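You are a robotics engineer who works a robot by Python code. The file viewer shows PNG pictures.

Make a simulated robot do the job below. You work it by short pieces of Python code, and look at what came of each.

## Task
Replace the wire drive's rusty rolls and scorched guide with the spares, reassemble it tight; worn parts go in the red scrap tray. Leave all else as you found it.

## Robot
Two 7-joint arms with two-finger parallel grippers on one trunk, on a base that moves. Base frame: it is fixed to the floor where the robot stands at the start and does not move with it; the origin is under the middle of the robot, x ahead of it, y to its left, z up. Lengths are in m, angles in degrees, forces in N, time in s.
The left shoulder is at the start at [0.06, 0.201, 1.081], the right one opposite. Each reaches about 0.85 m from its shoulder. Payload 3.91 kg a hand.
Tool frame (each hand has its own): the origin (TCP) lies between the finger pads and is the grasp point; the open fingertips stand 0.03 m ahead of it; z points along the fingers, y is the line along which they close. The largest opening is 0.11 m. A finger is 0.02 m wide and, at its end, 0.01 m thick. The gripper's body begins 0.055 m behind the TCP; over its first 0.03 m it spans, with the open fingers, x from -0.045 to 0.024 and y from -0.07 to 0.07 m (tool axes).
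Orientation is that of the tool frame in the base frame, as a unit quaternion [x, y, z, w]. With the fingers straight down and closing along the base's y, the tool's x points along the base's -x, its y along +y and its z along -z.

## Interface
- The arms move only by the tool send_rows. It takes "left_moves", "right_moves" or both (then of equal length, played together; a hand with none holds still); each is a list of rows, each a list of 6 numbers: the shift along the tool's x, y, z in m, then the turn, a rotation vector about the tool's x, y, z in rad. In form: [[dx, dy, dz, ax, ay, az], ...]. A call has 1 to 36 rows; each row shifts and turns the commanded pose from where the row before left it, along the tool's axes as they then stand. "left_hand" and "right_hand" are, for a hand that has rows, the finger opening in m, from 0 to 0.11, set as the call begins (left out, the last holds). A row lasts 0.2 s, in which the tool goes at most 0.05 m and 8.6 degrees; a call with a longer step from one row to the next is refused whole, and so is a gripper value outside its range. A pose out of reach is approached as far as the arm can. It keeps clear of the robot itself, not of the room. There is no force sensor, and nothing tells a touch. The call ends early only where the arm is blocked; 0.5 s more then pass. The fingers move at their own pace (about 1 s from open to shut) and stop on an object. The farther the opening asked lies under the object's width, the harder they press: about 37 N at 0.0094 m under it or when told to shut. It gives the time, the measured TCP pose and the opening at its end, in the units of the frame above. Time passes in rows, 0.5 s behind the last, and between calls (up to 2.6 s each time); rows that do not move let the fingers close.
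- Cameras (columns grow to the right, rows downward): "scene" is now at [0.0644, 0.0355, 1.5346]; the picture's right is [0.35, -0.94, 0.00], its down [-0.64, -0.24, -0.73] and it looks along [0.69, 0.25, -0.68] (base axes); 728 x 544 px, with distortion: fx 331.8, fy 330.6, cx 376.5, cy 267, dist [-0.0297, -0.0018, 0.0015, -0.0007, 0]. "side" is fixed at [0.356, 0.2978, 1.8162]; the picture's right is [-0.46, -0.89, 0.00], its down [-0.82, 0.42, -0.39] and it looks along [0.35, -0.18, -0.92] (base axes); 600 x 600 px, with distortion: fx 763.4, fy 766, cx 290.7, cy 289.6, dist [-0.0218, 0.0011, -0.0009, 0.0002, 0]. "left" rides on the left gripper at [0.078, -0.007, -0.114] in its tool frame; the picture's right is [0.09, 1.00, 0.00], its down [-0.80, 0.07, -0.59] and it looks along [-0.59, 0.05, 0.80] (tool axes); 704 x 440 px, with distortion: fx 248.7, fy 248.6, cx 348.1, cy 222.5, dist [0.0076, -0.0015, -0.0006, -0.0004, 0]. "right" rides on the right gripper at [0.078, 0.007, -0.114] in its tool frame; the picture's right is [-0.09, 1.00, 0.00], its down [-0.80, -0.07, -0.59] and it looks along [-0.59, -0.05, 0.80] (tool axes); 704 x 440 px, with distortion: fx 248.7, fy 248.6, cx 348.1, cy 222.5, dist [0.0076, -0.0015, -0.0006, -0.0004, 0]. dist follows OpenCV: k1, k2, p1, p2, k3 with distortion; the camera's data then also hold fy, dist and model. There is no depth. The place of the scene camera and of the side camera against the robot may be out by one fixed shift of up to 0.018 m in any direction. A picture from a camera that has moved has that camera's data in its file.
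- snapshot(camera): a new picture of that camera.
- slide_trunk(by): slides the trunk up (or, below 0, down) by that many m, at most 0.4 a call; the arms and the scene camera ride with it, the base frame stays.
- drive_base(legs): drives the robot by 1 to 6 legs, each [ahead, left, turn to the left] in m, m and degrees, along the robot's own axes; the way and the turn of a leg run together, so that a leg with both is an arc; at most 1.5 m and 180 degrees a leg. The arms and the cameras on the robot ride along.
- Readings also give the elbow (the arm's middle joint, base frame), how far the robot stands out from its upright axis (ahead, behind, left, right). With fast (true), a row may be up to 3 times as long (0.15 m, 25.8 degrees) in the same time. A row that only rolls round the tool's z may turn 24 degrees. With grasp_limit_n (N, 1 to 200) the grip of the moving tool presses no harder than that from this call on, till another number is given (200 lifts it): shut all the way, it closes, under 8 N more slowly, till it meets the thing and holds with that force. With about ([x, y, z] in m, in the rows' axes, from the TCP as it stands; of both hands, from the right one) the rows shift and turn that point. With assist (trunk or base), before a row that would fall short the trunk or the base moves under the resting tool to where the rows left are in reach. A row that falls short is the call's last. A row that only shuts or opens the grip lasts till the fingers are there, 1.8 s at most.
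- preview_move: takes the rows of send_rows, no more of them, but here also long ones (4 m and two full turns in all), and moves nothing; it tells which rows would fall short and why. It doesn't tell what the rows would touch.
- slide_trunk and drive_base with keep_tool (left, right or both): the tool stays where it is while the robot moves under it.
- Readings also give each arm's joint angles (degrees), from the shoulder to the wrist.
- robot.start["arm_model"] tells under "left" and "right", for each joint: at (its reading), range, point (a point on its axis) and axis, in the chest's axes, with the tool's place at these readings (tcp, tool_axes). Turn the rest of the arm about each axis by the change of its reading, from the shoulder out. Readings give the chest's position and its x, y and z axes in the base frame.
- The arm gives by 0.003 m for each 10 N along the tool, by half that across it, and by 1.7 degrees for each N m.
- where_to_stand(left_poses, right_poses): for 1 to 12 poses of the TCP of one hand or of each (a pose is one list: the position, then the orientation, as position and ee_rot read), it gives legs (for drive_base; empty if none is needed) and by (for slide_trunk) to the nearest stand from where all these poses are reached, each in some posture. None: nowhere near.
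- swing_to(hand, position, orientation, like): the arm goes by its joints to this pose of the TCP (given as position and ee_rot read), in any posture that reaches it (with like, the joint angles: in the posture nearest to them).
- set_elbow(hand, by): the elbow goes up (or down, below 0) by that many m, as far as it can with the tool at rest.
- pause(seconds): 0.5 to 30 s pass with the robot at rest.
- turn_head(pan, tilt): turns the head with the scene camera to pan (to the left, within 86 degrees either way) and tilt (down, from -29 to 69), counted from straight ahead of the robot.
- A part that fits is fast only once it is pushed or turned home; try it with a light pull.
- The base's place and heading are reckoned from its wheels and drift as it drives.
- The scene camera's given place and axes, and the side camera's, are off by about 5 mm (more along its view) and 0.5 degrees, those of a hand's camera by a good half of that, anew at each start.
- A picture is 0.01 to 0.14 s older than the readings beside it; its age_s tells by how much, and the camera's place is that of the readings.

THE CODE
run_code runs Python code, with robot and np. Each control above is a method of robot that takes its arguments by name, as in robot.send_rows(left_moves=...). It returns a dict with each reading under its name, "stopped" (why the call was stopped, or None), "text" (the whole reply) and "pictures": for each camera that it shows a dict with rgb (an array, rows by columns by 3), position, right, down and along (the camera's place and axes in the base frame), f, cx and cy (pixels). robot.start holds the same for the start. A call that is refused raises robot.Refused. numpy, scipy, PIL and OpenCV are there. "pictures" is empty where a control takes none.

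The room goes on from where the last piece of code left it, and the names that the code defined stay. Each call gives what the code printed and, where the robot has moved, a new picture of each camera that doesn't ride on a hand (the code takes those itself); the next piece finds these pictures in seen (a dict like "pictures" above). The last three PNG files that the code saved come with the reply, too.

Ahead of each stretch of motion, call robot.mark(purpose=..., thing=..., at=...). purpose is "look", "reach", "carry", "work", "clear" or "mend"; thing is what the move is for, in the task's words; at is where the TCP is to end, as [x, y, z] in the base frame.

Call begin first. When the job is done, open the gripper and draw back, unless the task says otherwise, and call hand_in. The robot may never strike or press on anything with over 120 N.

Request:
begin()

```text
The code runs in /workdir/runs/start0.
time_s: 0.0
left_position: [0.3589, 0.3591, 1.1705]
left_ee_rot: [0.0, 1.0, 0.0, -0.001]
left_opening: 0.1101
left_joint angles: [6.4, -1.8, -2.5, 93.1, -19.9, 85.7, -7.9]
left_elbow: [0.0492, 0.3149, 1.3979]
right_position: [0.3771, 0.0037, 1.1245]
right_ee_rot: [0.0, 1.0, 0.0, -0.001]
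right_opening: 0.1097
right_joint angles: [-44.2, 25.0, -4.0, 92.4, -13.9, 76.3, 45.3]
right_elbow: [0.1621, -0.2129, 1.4026]
trunk travel left (down, up): [-0.525, 0.065]
robot x, y, heading: [0.0007, -0.0008, 0.2]
stands out: [0.43, 0.287, 0.43, 0.298]
chest position: [0.0011, 0.0012, 1.0808]
chest axes: [[1.0, 0.0, -0.0013], [0.0, 1.0, -0.0008], [0.0013, 0.0008, 1.0]]
head pan, tilt: [20.3, 42.9]
at 0 s; pictures: scene, side
```

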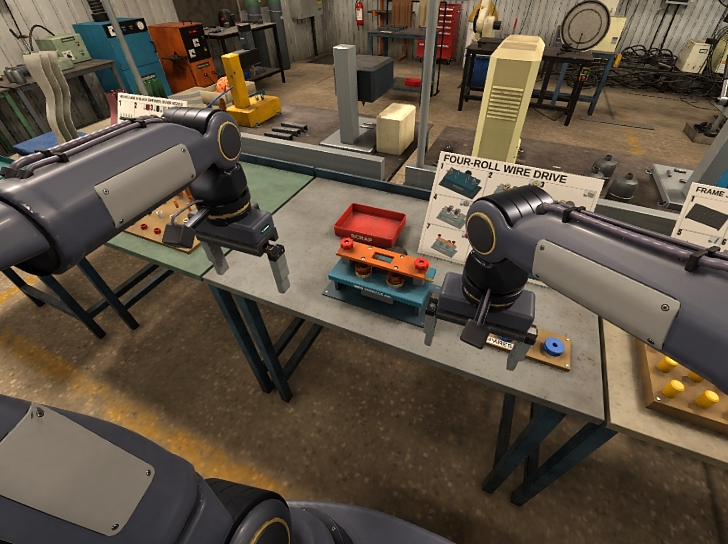

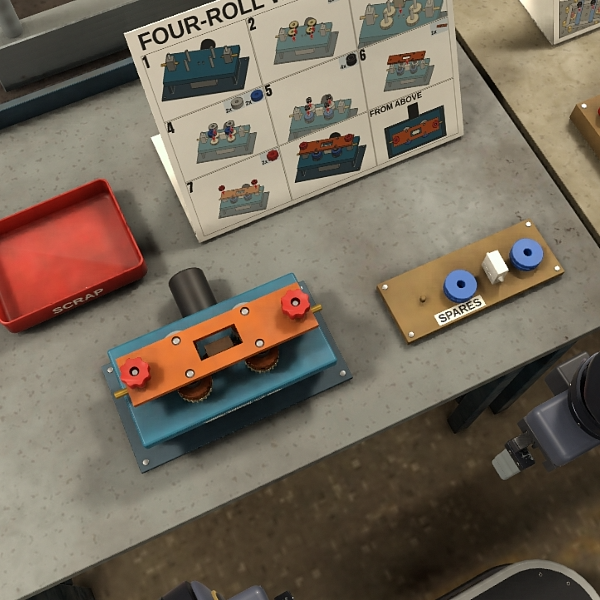

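```python
import cv2, numpy as np
from PIL import Image
print(robot.start.keys())
print(robot.start['text'])
print(robot.start['arm_model'])
P=robot.start['pictures']
for k,v in P.items():
    print(k,{a:(b if a!='rgb' else b.shape) for a,b in v.items()})
def crop(p,x0,y0,x1,y1,s,name):
    im=p['rgb'] if isinstance(p,dict) else p
    c=cv2.resize(im[y0:y1,x0:x1],None,fx=s,fy=s,interpolation=cv2.INTER_CUBIC)
    Image.fromarray(c).save(name)
crop(P['side'],120,0,480,250,4,'a.png')
crop(P['side'],90,240,370,480,5,'b.png')
crop(P['scene'],300,130,620,380,4,'c.png')
```

```text
dict_keys(['stopped', 'text', 'time_s', 'left_position', 'left_ee_rot', 'left_opening', 'left_joint angles', 'left_elbow', 'right_position', 'right_ee_rot', 'right_opening', 'right_joint angles', 'right_elbow', 'trunk travel left (down, up)', 'robot x, y, heading', 'stands out', 'chest position', 'chest axes', 'head pan, tilt', 'pictures', 'arm_model'])
time_s: 0.0
left_position: [0.3589, 0.3591, 1.1705]
left_ee_rot: [0.0, 1.0, 0.0, -0.001]
left_opening: 0.1101
left_joint angles: [6.4, -1.8, -2.5, 93.1, -19.9, 85.7, -7.9]
left_elbow: [0.0492, 0.3149, 1.3979]
right_position: [0.3771, 0.0037, 1.1245]
right_ee_rot: [0.0, 1.0, 0.0, -0.001]
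right_opening: 0.1097
right_joint angles: [-44.2, 25.0, -4.0, 92.4, -13.9, 76.3, 45.3]
right_elbow: [0.1621, -0.2129, 1.4026]
trunk travel left (down, up): [-0.525, 0.065]
robot x, y, heading: [0.0007, -0.0008, 0.2]
stands out: [0.43, 0.287, 0.43, 0.298]
chest position: [0.0011, 0.0012, 1.0808]
chest axes: [[1.0, 0.0, -0.0013], [0.0, 1.0, -0.0008], [0.0013, 0.0008, 1.0]]
head pan, tilt: [20.3, 42.9]
{'left': {'at': [6.35, -1.79, -2.5, 93.13, -19.94, 85.71, -7.87], 'range': [[-129.0, 129.0], [-84.0, 118.0], [-147.0, 147.0], [2.0, 152.0], [-164.0, 164.0], [-115.0, 115.0], [-172.0, 172.0]], 'point': [[0.0588, 0.1455, -0.1508], [0.0586, 0.2006, 0.0005], [0.0554, 0.2349, 0.0958], [0.0477, 0.3151, 0.3183], [0.1464, 0.3287, 0.311], [0.356, 0.3576, 0.2954], [0.3561, 0.3577, 0.2254]], 'axis': [[-0.0012, 0.3422, 0.9397], [-0.1102, 0.9339, -0.3402], [0.0323, -0.3387, -0.9403], [-0.1534, 0.928, -0.3396], [-0.9879, -0.1365, 0.0733], [-0.1368, 0.9906, 0.0006], [-0.0014, -0.0008, 1.0]], 'slides': [False, False, False, False, False, False, False], 'tcp': [0.3563, 0.3578, 0.0904], 'tool_axes': [[-1.0, 0.0001, -0.0014], [0.0001, 1.0, 0.0008], [0.0014, 0.0008, -1.0]]}, 'right': {'at': [-44.18, 25.0, -3.97, 92.44, -13.87, 76.26, 45.3], 'range': [[-129.0, 129.0], [-84.0, 118.0], [-147.0, 147.0], [2.0, 152.0], [-164.0, 164.0], [-115.0, 115.0], [-172.0, 172.0]], 'point': [[0.0588, -0.1469, -0.151], [0.0586, -0.2023, 0.0001], [0.0893, -0.2058, 0.0967], [0.1607, -0.214, 0.3222], [0.2289, -0.1451, 0.2986], [0.3739, 0.0015, 0.2485], [0.374, 0.0016, 0.1785]], 'axis': [[0.0012, 0.3436, -0.9391], [-0.6972, 0.6735, 0.2456], [0.3019, -0.0349, 0.9527], [-0.6505, 0.723, 0.2326], [0.6835, 0.6908, -0.2359], [-0.711, 0.7032, -0.0003], [0.0014, 0.0009, -1.0]], 'slides': [False, False, False, False, False, False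, False], 'tcp': [0.3742, 0.0017, 0.0435], 'tool_axes': [[-1.0, -0.0002, -0.0014], [-0.0002, 1.0, 0.0009], [0.0014, 0.0009, -1.0]]}}
scene {'position': array([0.0644, 0.0355, 1.5346]), 'right': array([ 3.474e-01, -9.377e-01,  3.000e-04]), 'down': array([-0.6395, -0.2372, -0.7313]), 'along': array([ 0.6858,  0.2539, -0.6821]), 'f': 331.8, 'cx': 376.5, 'cy': 267.0, 'fy': 330.6, 'dist': array([-0.0297, -0.0018,  0.0015, -0.0007,  0.    ]), 'model': 'radial', 'age_s': 0.037, 'rgb': (544, 728, 3)}
right {'position': array([0.2998, 0.0105, 1.237 ]), 'right': array([ 8.730e-02,  9.961e-01, -7.000e-04]), 'down': array([ 0.8021, -0.0698,  0.5932]), 'along': array([ 0.5909, -0.0524, -0.805 ]), 'f': 248.7, 'cx': 348.1, 'cy': 222.5, 'fy': 248.6, 'dist': array([ 0.0076, -0.0015, -0.0006, -0.0004,  0.    ]), 'model': 'radial', 'age_s': 0.034, 'rgb': (440, 704, 3)}
left {'position': array([0.2814, 0.3526, 1.2841]), 'right': array([-0.0881,  0.9961, -0.0013]), 'down': array([0.8013, 0.0717, 0.5939]), 'along': array([ 0.5916,  0.0513, -0.8046]), 'f': 248.7, 'cx': 348.1, 'cy': 222.5, 'fy': 248.6, 'dist': array([ 0.0076, -0.0015, -0.0006, -0.0004,  0.    ]), 'model': 'radial', 'age_s': 0.033, 'rgb': (440, 704, 3)}
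side {'position': array([0.356 , 0.2978, 1.8162]), 'right': array([-0.4559, -0.89  ,  0.    ]), 'down': array([-0.8199,  0.42  , -0.389 ]), 'along': array([ 0.3462, -0.1773, -0.9212]), 'f': 763.4, 'cx': 290.7, 'cy': 289.6, 'fy': 766.0, 'dist': array([-0.0218,  0.0011, -0.0009,  0.0002,  0.    ]), 'model': 'radial', 'age_s': 0.089, 'rgb': (600, 600, 3)}
at 0 s; pictures: a.png, b.png, c.png
```

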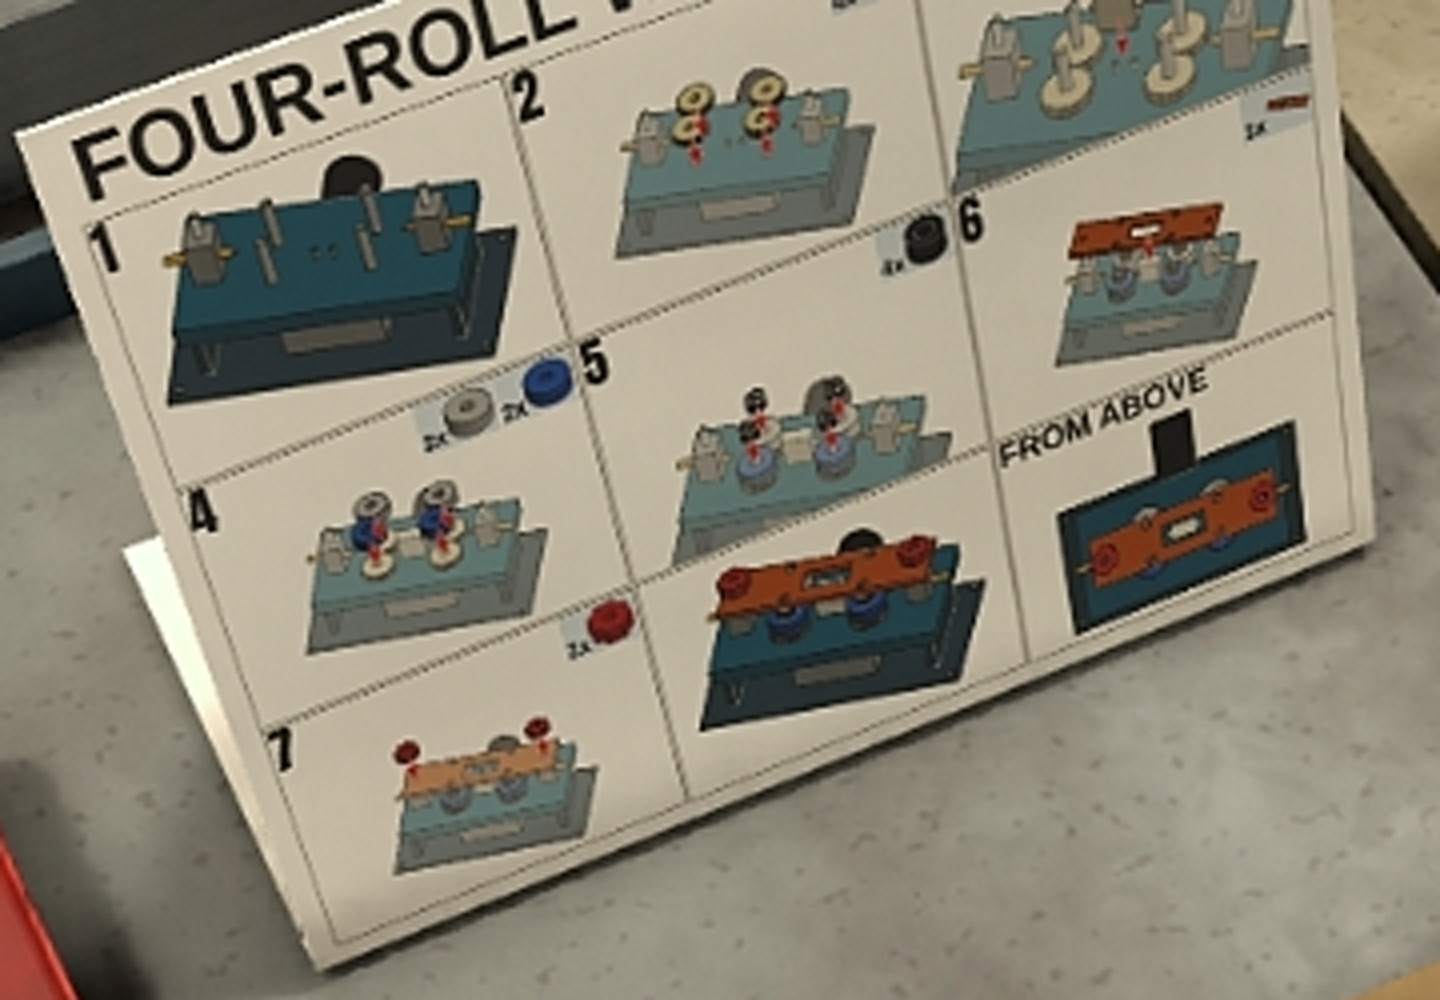

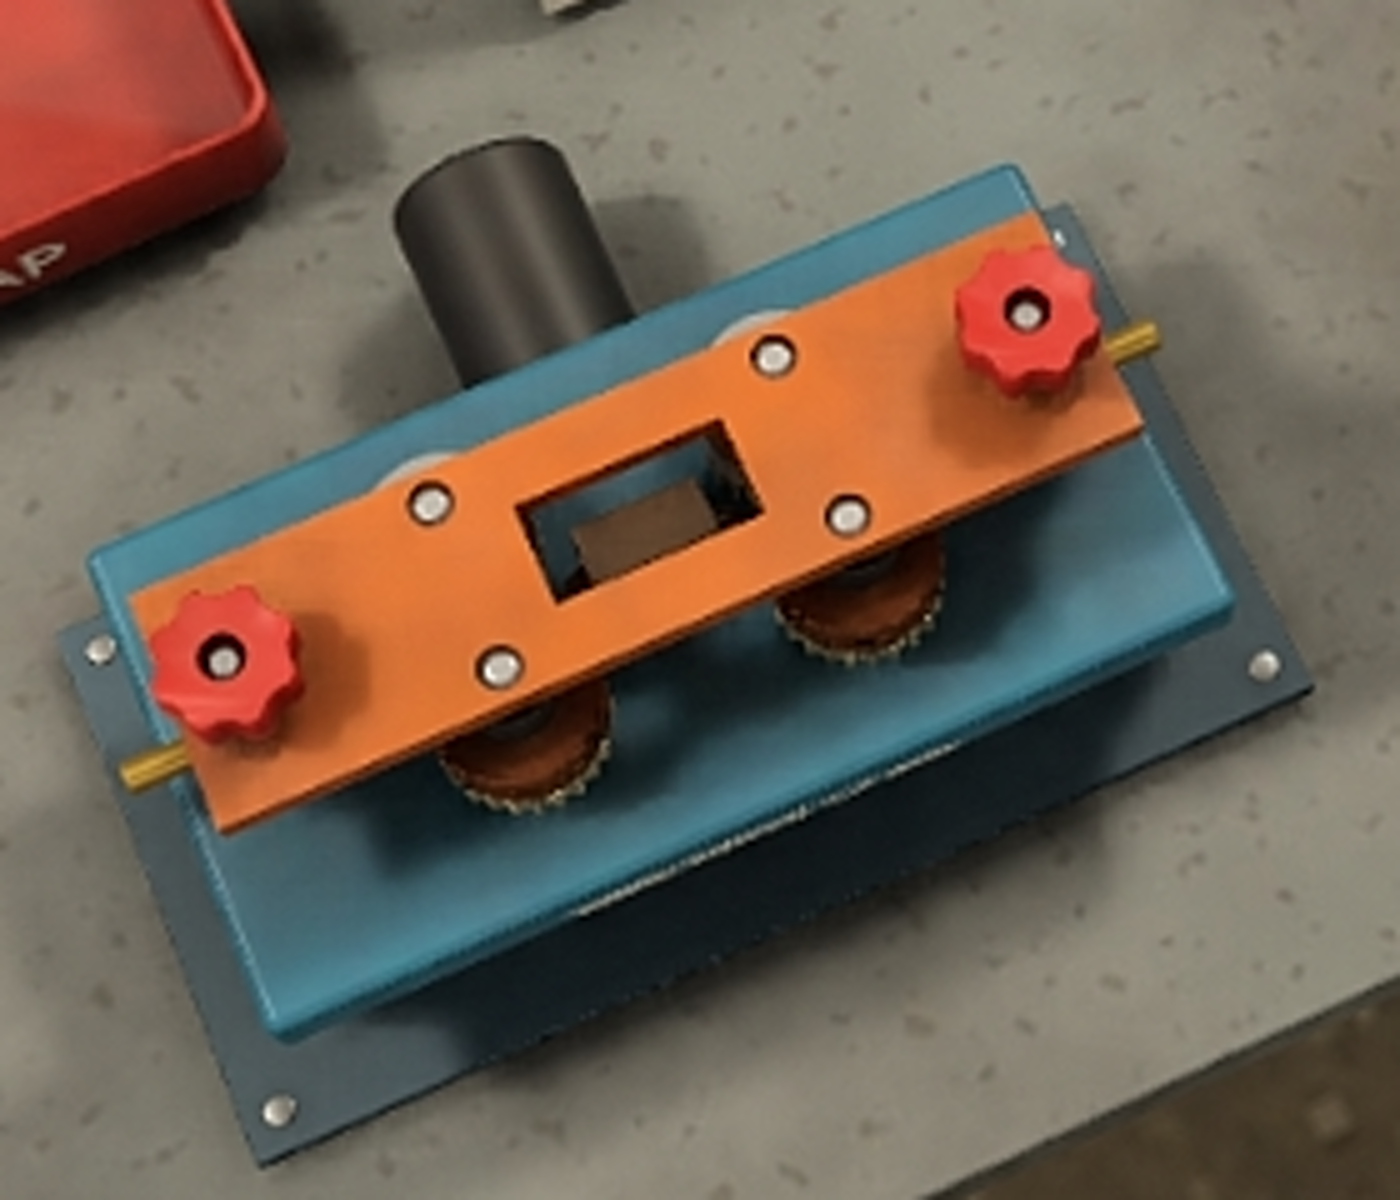

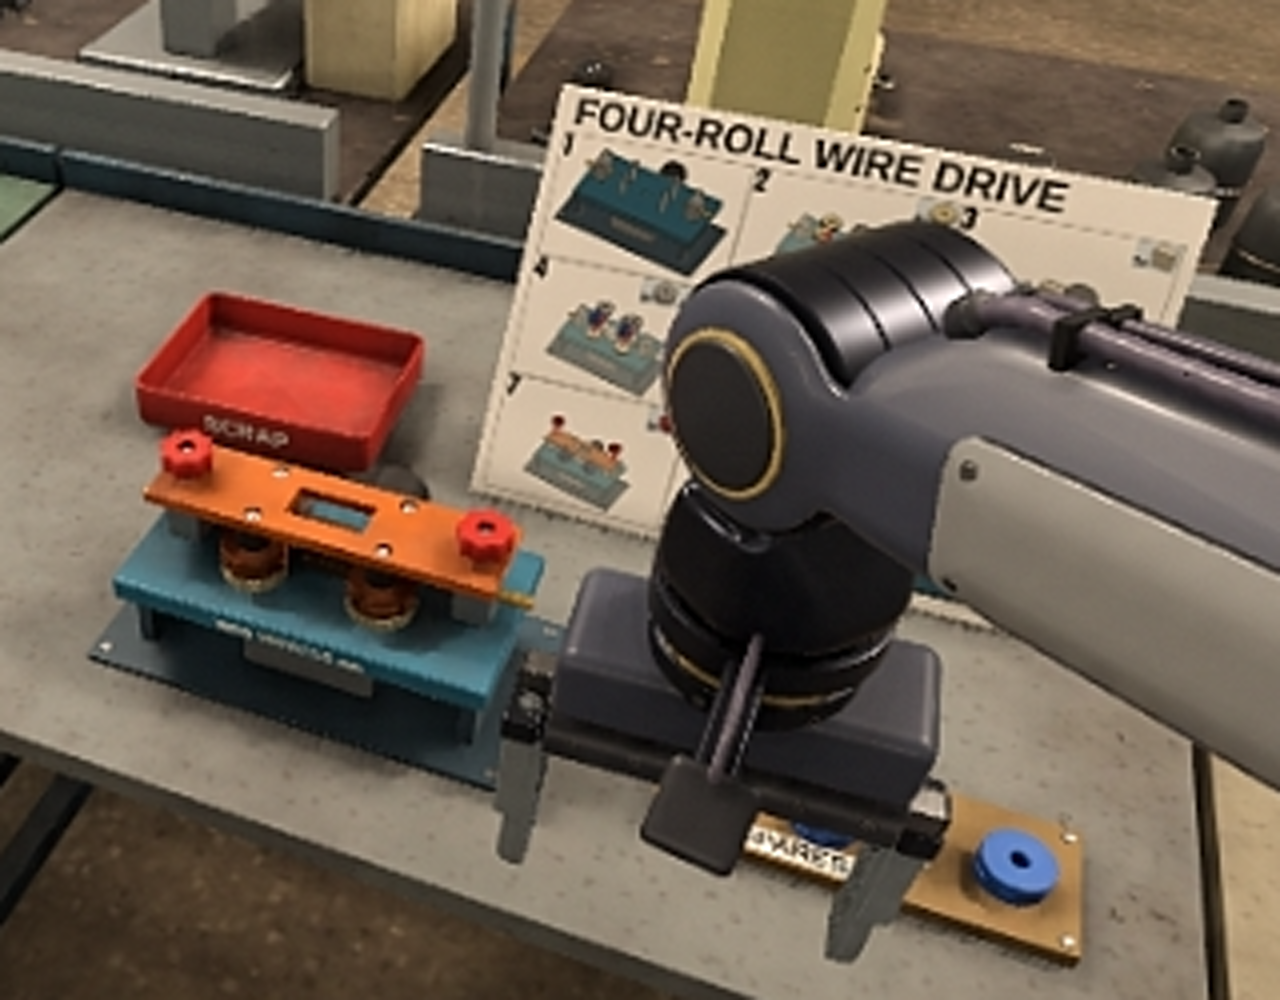

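```python
crop(P['left'],0,0,704,440,2,'a.png')
crop(P['right'],0,0,704,440,2,'b.png')
crop(P['side'],360,200,580,360,6,'c.png')
```

```text
at 0 s; pictures: a.png, b.png, c.png
```

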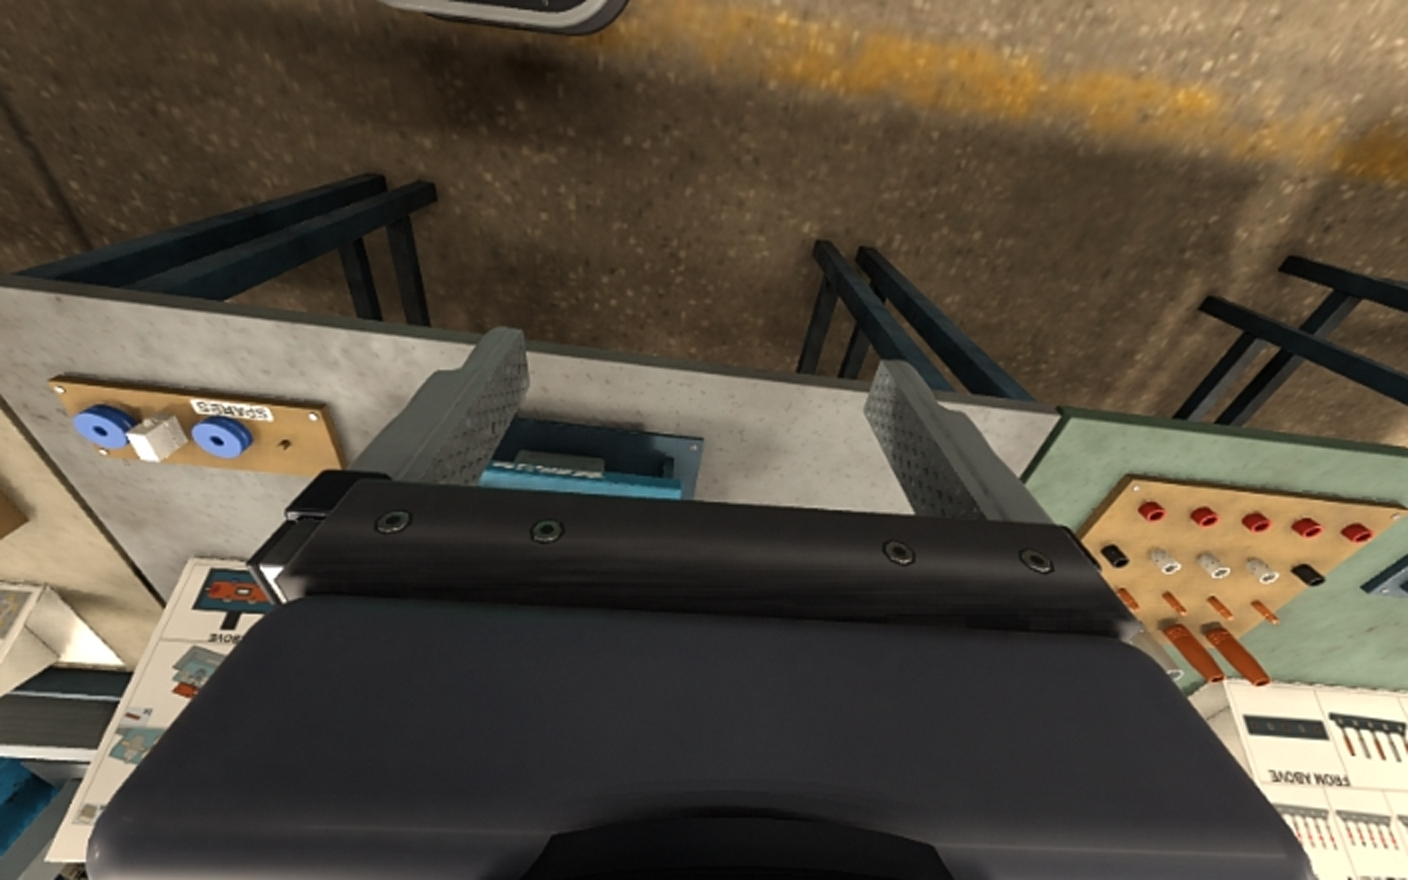

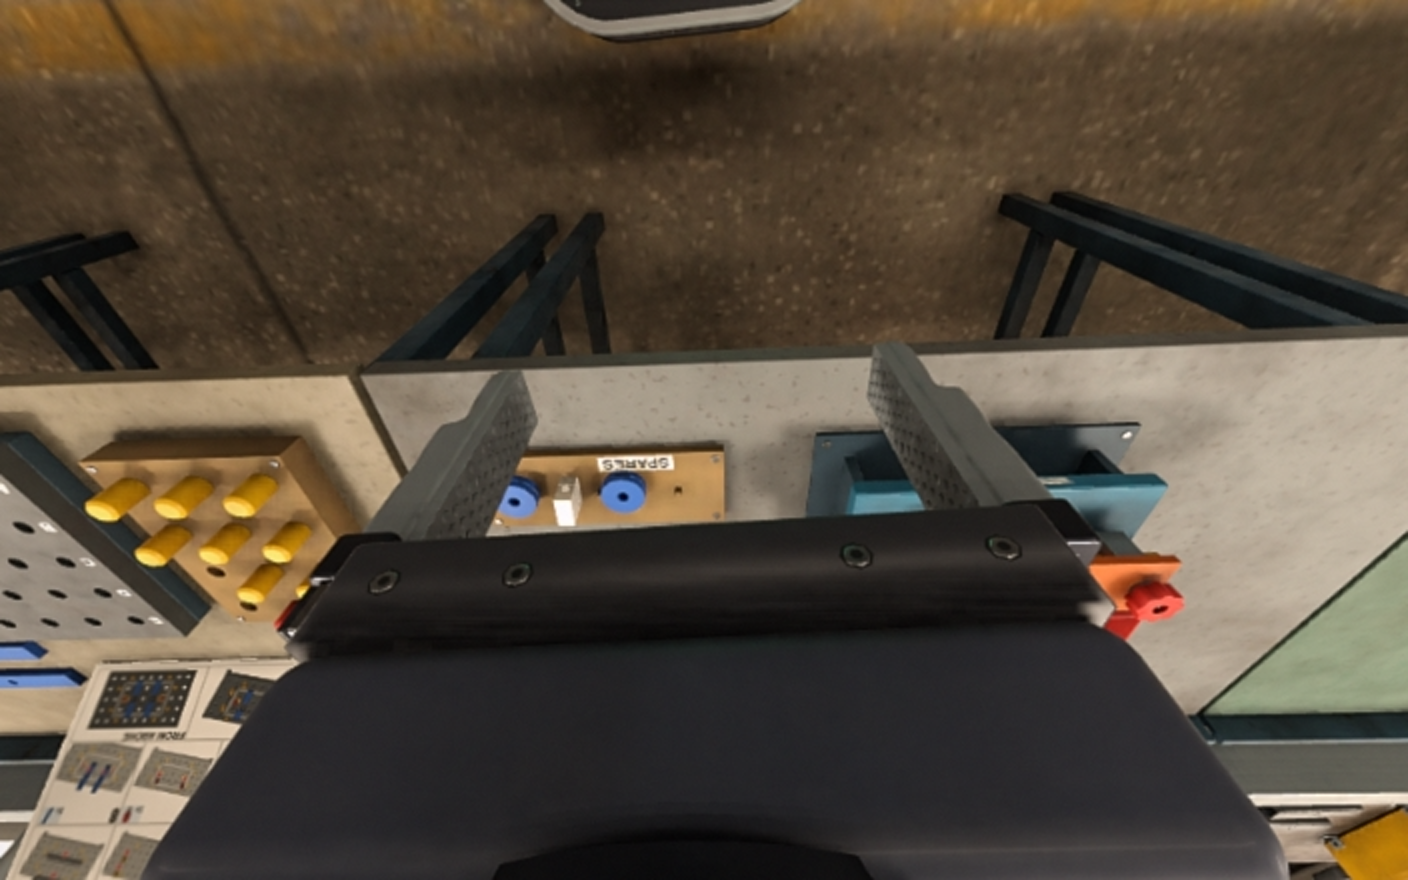

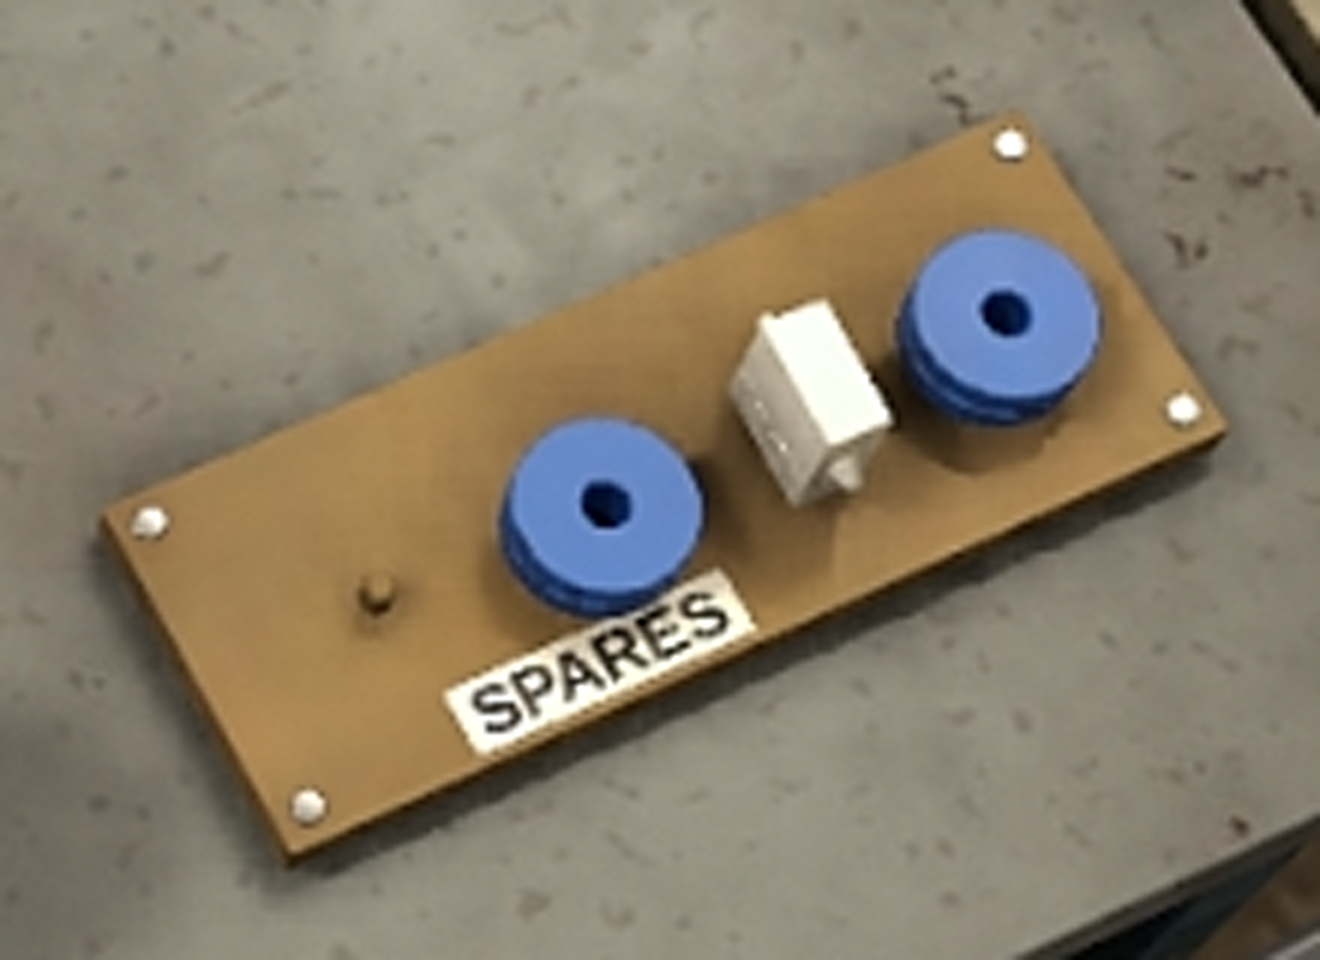

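```python
from scipy.spatial.transform import Rotation as Rot
from scipy.optimize import least_squares
np.set_printoptions(precision=4,suppress=True,linewidth=150)
def K(p): return np.array([[p['f'],0,p['cx']],[0,p.get('fy',p['f']),p['cy']],[0,0,1.]])
def Rc(p):
    M=np.array([p['right'],p['down'],p['along']],float)
    u,s,vt=np.linalg.svd(M); return u@vt
def proj(p,X):
    X=np.atleast_2d(np.array(X,float)); c=(X-p['position'])@Rc(p).T
    x=c[:,0]/c[:,2]; y=c[:,1]/c[:,2]; k1,k2,p1,p2,k3=p['dist']
    r2=x*x+y*y; d=1+k1*r2+k2*r2**2+k3*r2**3
    xd=x*d+2*p1*x*y+p2*(r2+2*x*x); yd=y*d+p1*(r2+2*y*y)+2*p2*x*y
    return np.stack([p['f']*xd+p['cx'],p['fy']*yd+p['cy']],1)
def ray(p,uv):
    n=cv2.undistortPoints(np.array(uv,float).reshape(1,1,2),K(p),np.array(p['dist'],float)).ravel()
    d=Rc(p).T@np.array([n[0],n[1],1]); return d/np.linalg.norm(d)
def onz(p,uv,z):
    d=ray(p,uv); return p['position']+d*(z-p['position'][2])/d[2]
def tri(obs):
    A=np.zeros((3,3));b=np.zeros(3)
    for p,uv in obs:
        d=ray(p,uv);M=np.eye(3)-np.outer(d,d);A+=M;b+=M@p['position']
    X=np.linalg.solve(A,b)
    return X,[np.round(proj(p,X)[0]-uv,1).tolist() for p,uv in obs]
def cp(x0,y0,s,u,v): return np.array([x0+(u+.5)/s-.5,y0+(v+.5)/s-.5])
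def gcrop(p,x0,y0,x1,y1,s,name,step=10,pts=None,gam=1.0,grid=True):
    im=p['rgb'] if isinstance(p,dict) else p
    c=cv2.resize(im[y0:y1,x0:x1],None,fx=s,fy=s,interpolation=cv2.INTER_CUBIC).copy()
    if gam!=1: c=(255*(c/255.)**gam).astype(np.uint8)
    if grid:
        for x in range((x0+step-1)//step*step,x1,step):
            u=int(round((x-x0+.5)*s-.5)); cv2.line(c,(u,0),(u,8),(255,255,0),1); cv2.putText(c,str(x),(u-12,20),0,0.4,(255,255,0),1)
        for y in range((y0+step-1)//step*step,y1,step):
            v=int(round((y-y0+.5)*s-.5)); cv2.line(c,(0,v),(8,v),(255,255,0),1); cv2.putText(c,str(y),(10,v+4),0,0.4,(255,255,0),1)
    if pts is not None:
        for q in pts:
            cv2.circle(c,(int(round((q[0]-x0+.5)*s-.5)),int(round((q[1]-y0+.5)*s-.5))),1,(0,255,0),-1)
    Image.fromarray(c).save(name)
gcrop(P['scene'],315,225,445,330,10,'a.png')
gcrop(P['right'],230,195,600,325,4,'b.png')
gcrop(P['left'],15,170,365,260,4,'c.png')
```

```text
at 0 s; pictures: a.png, b.png, c.png
```

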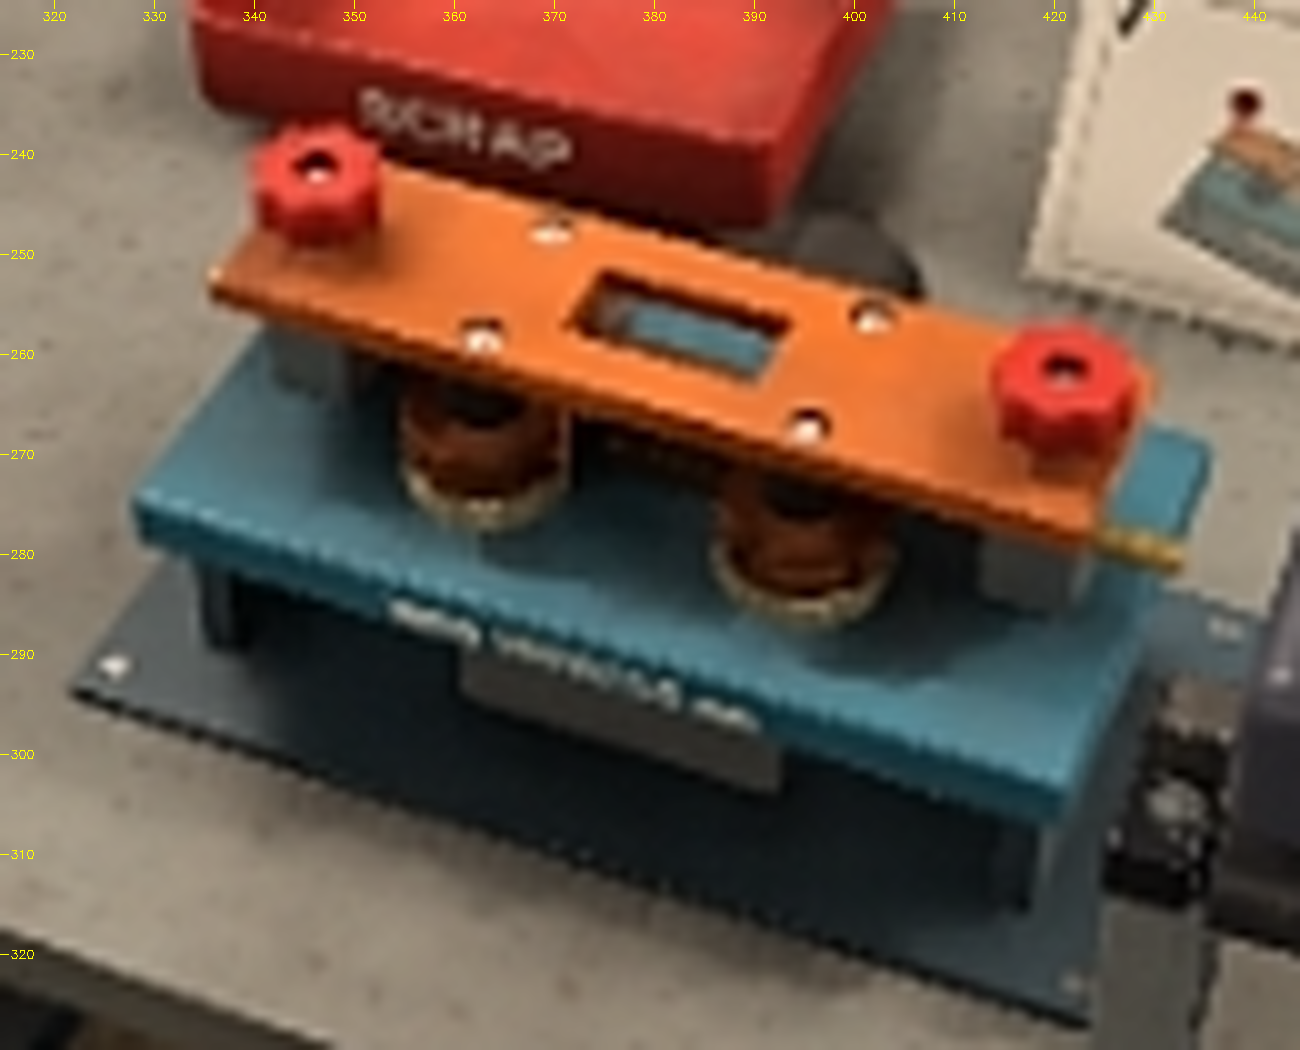

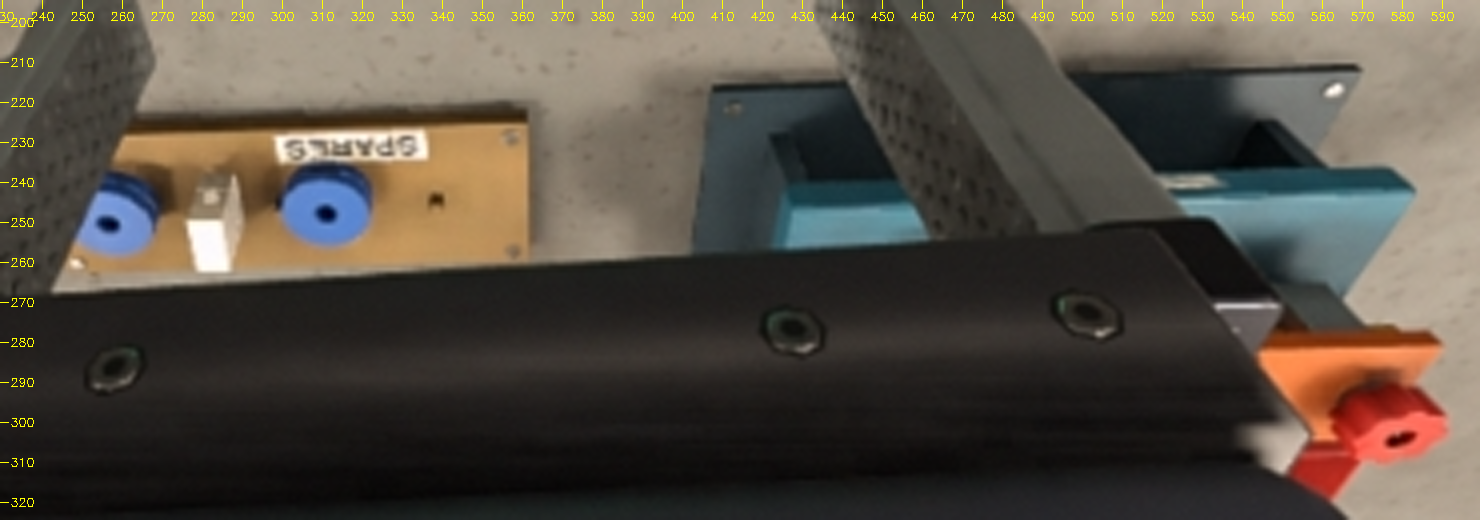

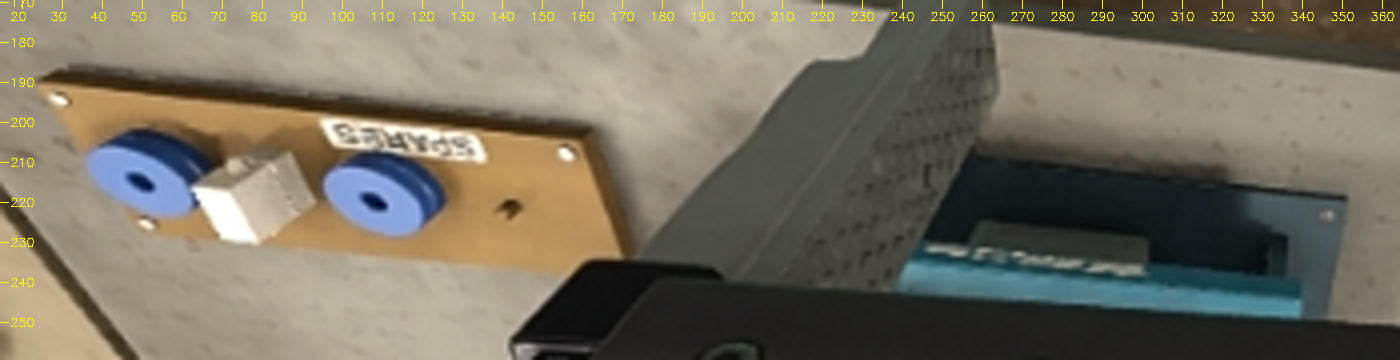

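```python
S=lambda u,v:cp(90,240,5,u,v); S2=lambda u,v:cp(360,200,6,u,v)
C=lambda u,v:cp(315,225,10,u,v); C2=lambda u,v:cp(300,130,4,u,v)
RR=lambda u,v:cp(230,195,4,u,v); LL=lambda u,v:cp(15,170,4,u,v)
obs0={
'boltFL':{'side':S(278,1110),'scene':C(114,664),'right':RR(1333,90),'left':LL(1327,215)},
'boltFR':{'side':S(1264,665),'scene':C(1074,985),'right':RR(733,107)},
'boltBR':{'side':S(1056,238),'scene':C(1224,627)},
'knobL':{'side':S(221,656),'scene':C(316,166),'right':RR(1399,437)},
'knobR':{'side':S(1026,310),'scene':C(1065,369)},
'pFL':{'side':S(499,666),'scene':C(482,334)},
'pFR':{'side':S(848,514),'scene':C(807,424)},
'pBL':{'side':S(430,501),'scene':C(551,229)},
'pBR':{'side':S(773,355),'scene':C(871,315)},
'plFL':{'side':S(220,828),'scene':C(208,278),'right':RR(1442,345)},
'plFR':{'side':S(1143,424),'scene':C(1092,530)},
'deckFL':{'side':S(275,1034),'scene':C(131,500),'right':RR(1418,189)},
'deckFR':{'side':S(1236,603),'scene':C(1062,790),'right':RR(788,205)},
'spFL':{'side':S2(307,805),'right':RR(511,137),'left':LL(567,152)},
'spBL':{'side':S2(149,521),'right':RR(513,252)},
'spFR':{'side':S2(1183,409),'left':LL(58,99),'scene':C2(1068,941)},
'spBR':{'side':S2(1010,144),'left':LL(147,223),'scene':C2(1069,836),'right':RR(77,263)},
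'rollA':{'side':S2(605,503),'left':LL(374,201),'right':RR(326,213)},
'rollB':{'side':S2(1007,313),'left':LL(140,181),'right':RR(108,224),'scene':C2(1019,858)},
}
for k,o in obs0.items():
    print(k,*tri([(P[c],uv) for c,uv in o.items()]))
```

```text
boltFL [0.5922 0.3774 0.8678] [[1.1, -2.6], [0.1, 1.3], [1.9, -0.3], [0.7, 0.9]]
boltFR [0.5806 0.1067 0.866 ] [[0.7, -1.4], [-0.5, 0.6], [0.5, 0.2]]
boltBR [0.7091 0.1    0.8725] [[1.2, -1.7], [-1.0, 0.3]]
knobL [0.6578 0.3384 1.0032] [[0.4, -3.6], [-0.2, 1.4], [2.6, 0.4]]
knobR [0.6462 0.1418 1.008 ] [[1.6, -2.4], [-1.4, 0.4]]
pFL [0.6303 0.2841 0.9889] [[1.2, -2.1], [-1.0, 0.3]]
pFR [0.6266 0.1982 0.9893] [[1.2, -2.0], [-1.0, 0.3]]
pBL [0.6726 0.2821 0.9905] [[1.2, -2.0], [-1.0, 0.3]]
pBR [0.6697 0.196  0.9894] [[1.5, -2.4], [-1.2, 0.4]]
plFL [0.6282 0.3555 0.984 ] [[-0.1, -3.5], [0.1, 1.4], [3.2, 0.2]]
plFR [0.6165 0.1261 0.987 ] [[1.9, -2.9], [-1.6, 0.5]]
deckFL [0.5932 0.3662 0.9343] [[0.2, -3.3], [-0.2, 1.1], [2.3, -0.1]]
deckFR [0.5832 0.117  0.9317] [[1.2, -2.9], [-0.6, 1.1], [1.4, 0.2]]
spFL [0.5818 0.0032 0.874 ] [[1.6, 0.0], [0.3, -0.2], [0.9, 0.6]]
spBL [ 0.6587 -0.0001  0.8702] [[0.6, -0.8], [0.5, -0.4]]
spFR [ 0.5744 -0.2266  0.8715] [[3.1, -1.7], [0.9, 0.6], [-1.9, 0.4]]
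spBR [ 0.6485 -0.2284  0.872 ] [[2.6, -1.2], [1.5, 0.7], [-2.5, 0.8], [-1.5, 0.9]]
rollA [ 0.608  -0.0861  0.8897] [[1.8, 0.4], [1.2, 0.5], [0.2, 0.2]]
rollB [ 0.6081 -0.1942  0.8882] [[2.3, -1.1], [1.3, 0.9], [-1.4, 0.6], [-2.3, 0.8]]
at 0 s; pictures: none, as the robot has not moved
```

```python
s=P['side']
for n,uv in dict(edge1=(40,592),edge2=(300,470),edge3=(598,322),sheetL=(201,242),sheetR=(464,137),sheetback=(151,137)).items(): print(n,onz(s,uv,0.862))
for n,(a,b) in dict(trayFR=((141,259),C2(380,440)),trayBR=((105,181),C2(420,337)),trayFL=((8,322),C2(137,385))).items(): print(n,tri([(s,a),(P['scene'],b)]))
print('sheet top L',tri([(s,(124,33)),(P['scene'],C2(565,85))]))
print('base front',tri([(P['right'],(335,19)),(s,(520,562))]), onz(s,(520,562),0.25),onz(s,(520,562),0.35))
def qd(yaw):  # fingers down, turned by yaw (deg, ccw from above) from the default
    return (Rot.from_euler('z',yaw,degrees=True)*Rot.from_quat([0,1,0,0]))
Lp=[[0.657,0.338,1.03,*qd(0).as_quat()],[0.646,0.142,1.03,*qd(0).as_quat()],[0.608,-0.194,0.905,*qd(0).as_quat()],[0.608,-0.194,1.0,*qd(0).as_quat()],[0.82,0.34,0.95,*qd(0).as_quat()],[0.62,0.48,0.895,*qd(0).as_quat()]]
Rp=[[0.652,0.24,1.0,*qd(90).as_quat()],[0.652,0.24,1.07,*qd(90).as_quat()]]
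print(robot.where_to_stand(left_poses=Lp,right_poses=Rp))
```

```text
edge1 [0.5076 0.5496 0.862 ]
edge2 [0.4947 0.2139 0.862 ]
edge3 [ 0.4854 -0.2302  0.862 ]
sheetL [0.8355 0.1927 0.862 ]
sheetR [ 0.8153 -0.2264  0.862 ]
sheetback [1.027 0.187 0.862]
trayFR (array([0.8375, 0.2707, 0.8952]), [[3.6, -5.3], [-2.7, 0.8]])
trayBR (array([0.9553, 0.2722, 0.9168]), [[2.3, -3.4], [-1.6, 0.5]])
trayFL (array([0.8196, 0.461 , 0.9142]), [[0.8, -1.3], [-0.6, 0.2]])
sheet top L (array([0.9822, 0.1858, 1.1346]), [[3.1, -4.4], [-2.1, 0.9]])
base front (array([ 0.2708, -0.0083,  0.7198]), [[-0.0, -1.9], [-0.8, -1.7]]) [ 0.2309 -0.1391  0.25  ] [ 0.2389 -0.1112  0.35  ]
{'stopped': None, 'text': 'legs: [[0.225, 0.0, 0.0]]\nby: 0.0', 'legs': [[0.225, 0.0, 0.0]], 'by': 0.0, 'pictures': {}}
at 0 s; pictures: scene, side
```

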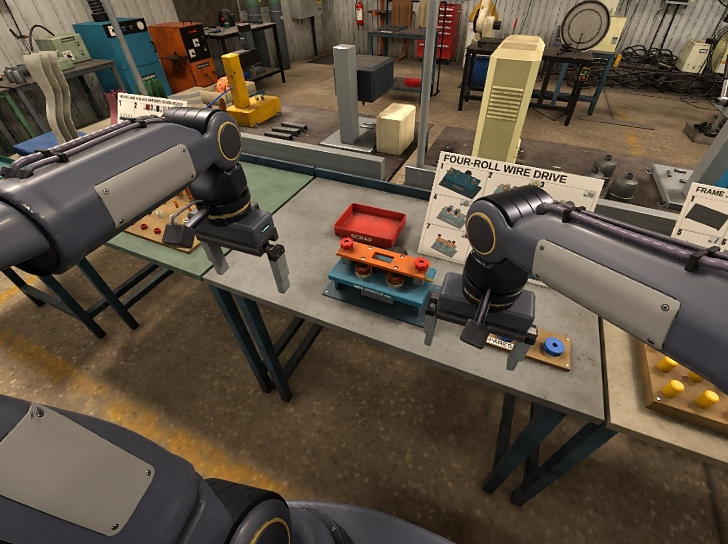

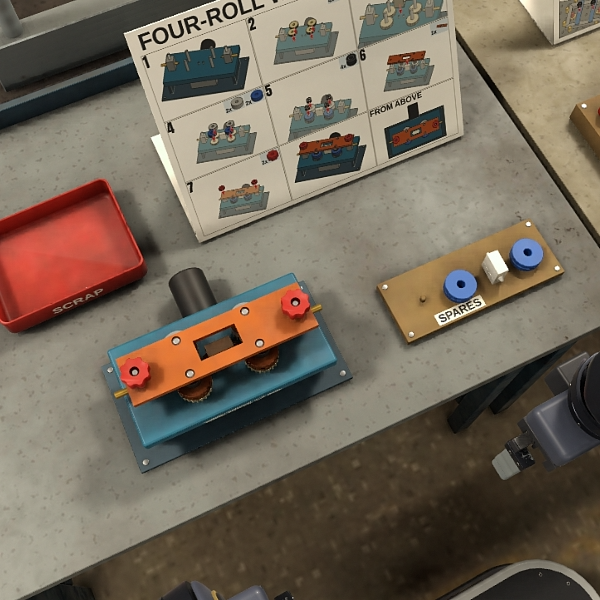

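```python
robot.mark(purpose="reach",thing="wire drive",at=[0.58,0.40,1.17])
r=robot.drive_base(legs=[[0.22,0.04,0.0]])
print(r['text'])
last=r
shots=[]
def snap(c,tag=''):
    q=robot.snapshot(camera=c); p=q['pictures'][c]; p['cam']=c; p['tag']=tag
    p['read']={k:v for k,v in q.items() if k not in('pictures','text')}
    p['last']={k:v for k,v in last.items() if k not in('pictures','text')}
    shots.append(p); return p
l0=snap('left','after drive'); r0=snap('right','after drive')
print(l0['read'])
crop(l0,0,0,704,440,2,'a.png'); crop(r0,0,0,704,440,2,'b.png')
```

```text
time_s: 2.0
left_position: [0.581, 0.4004, 1.1683]
left_ee_rot: [-0.001, 1.0, -0.001, -0.002]
left_opening: 0.1101
left_joint angles: [6.4, -1.6, -2.5, 93.0, -19.9, 85.7, -7.9]
left_elbow: [0.2701, 0.3552, 1.3995]
right_position: [0.5994, 0.0437, 1.1242]
right_ee_rot: [-0.002, 1.0, 0.0, -0.002]
right_opening: 0.1097
right_joint angles: [-44.2, 25.1, -4.0, 92.2, -13.8, 76.4, 45.3]
right_elbow: [0.3845, -0.172, 1.4039]
trunk travel left (down, up): [-0.525, 0.065]
robot x, y, heading: [0.2201, 0.0403, -0.2]
stands out: [0.431, 0.287, 0.43, 0.298]
chest position: [0.2239, 0.0389, 1.0818]
chest axes: [[1.0, 0.0025, -0.0017], [-0.0025, 1.0, -0.0009], [0.0017, 0.0009, 1.0]]
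head pan, tilt: [20.3, 42.9]
{'stopped': None, 'taken': ''}
at 2 s; pictures: scene, side, a.png, b.png
```

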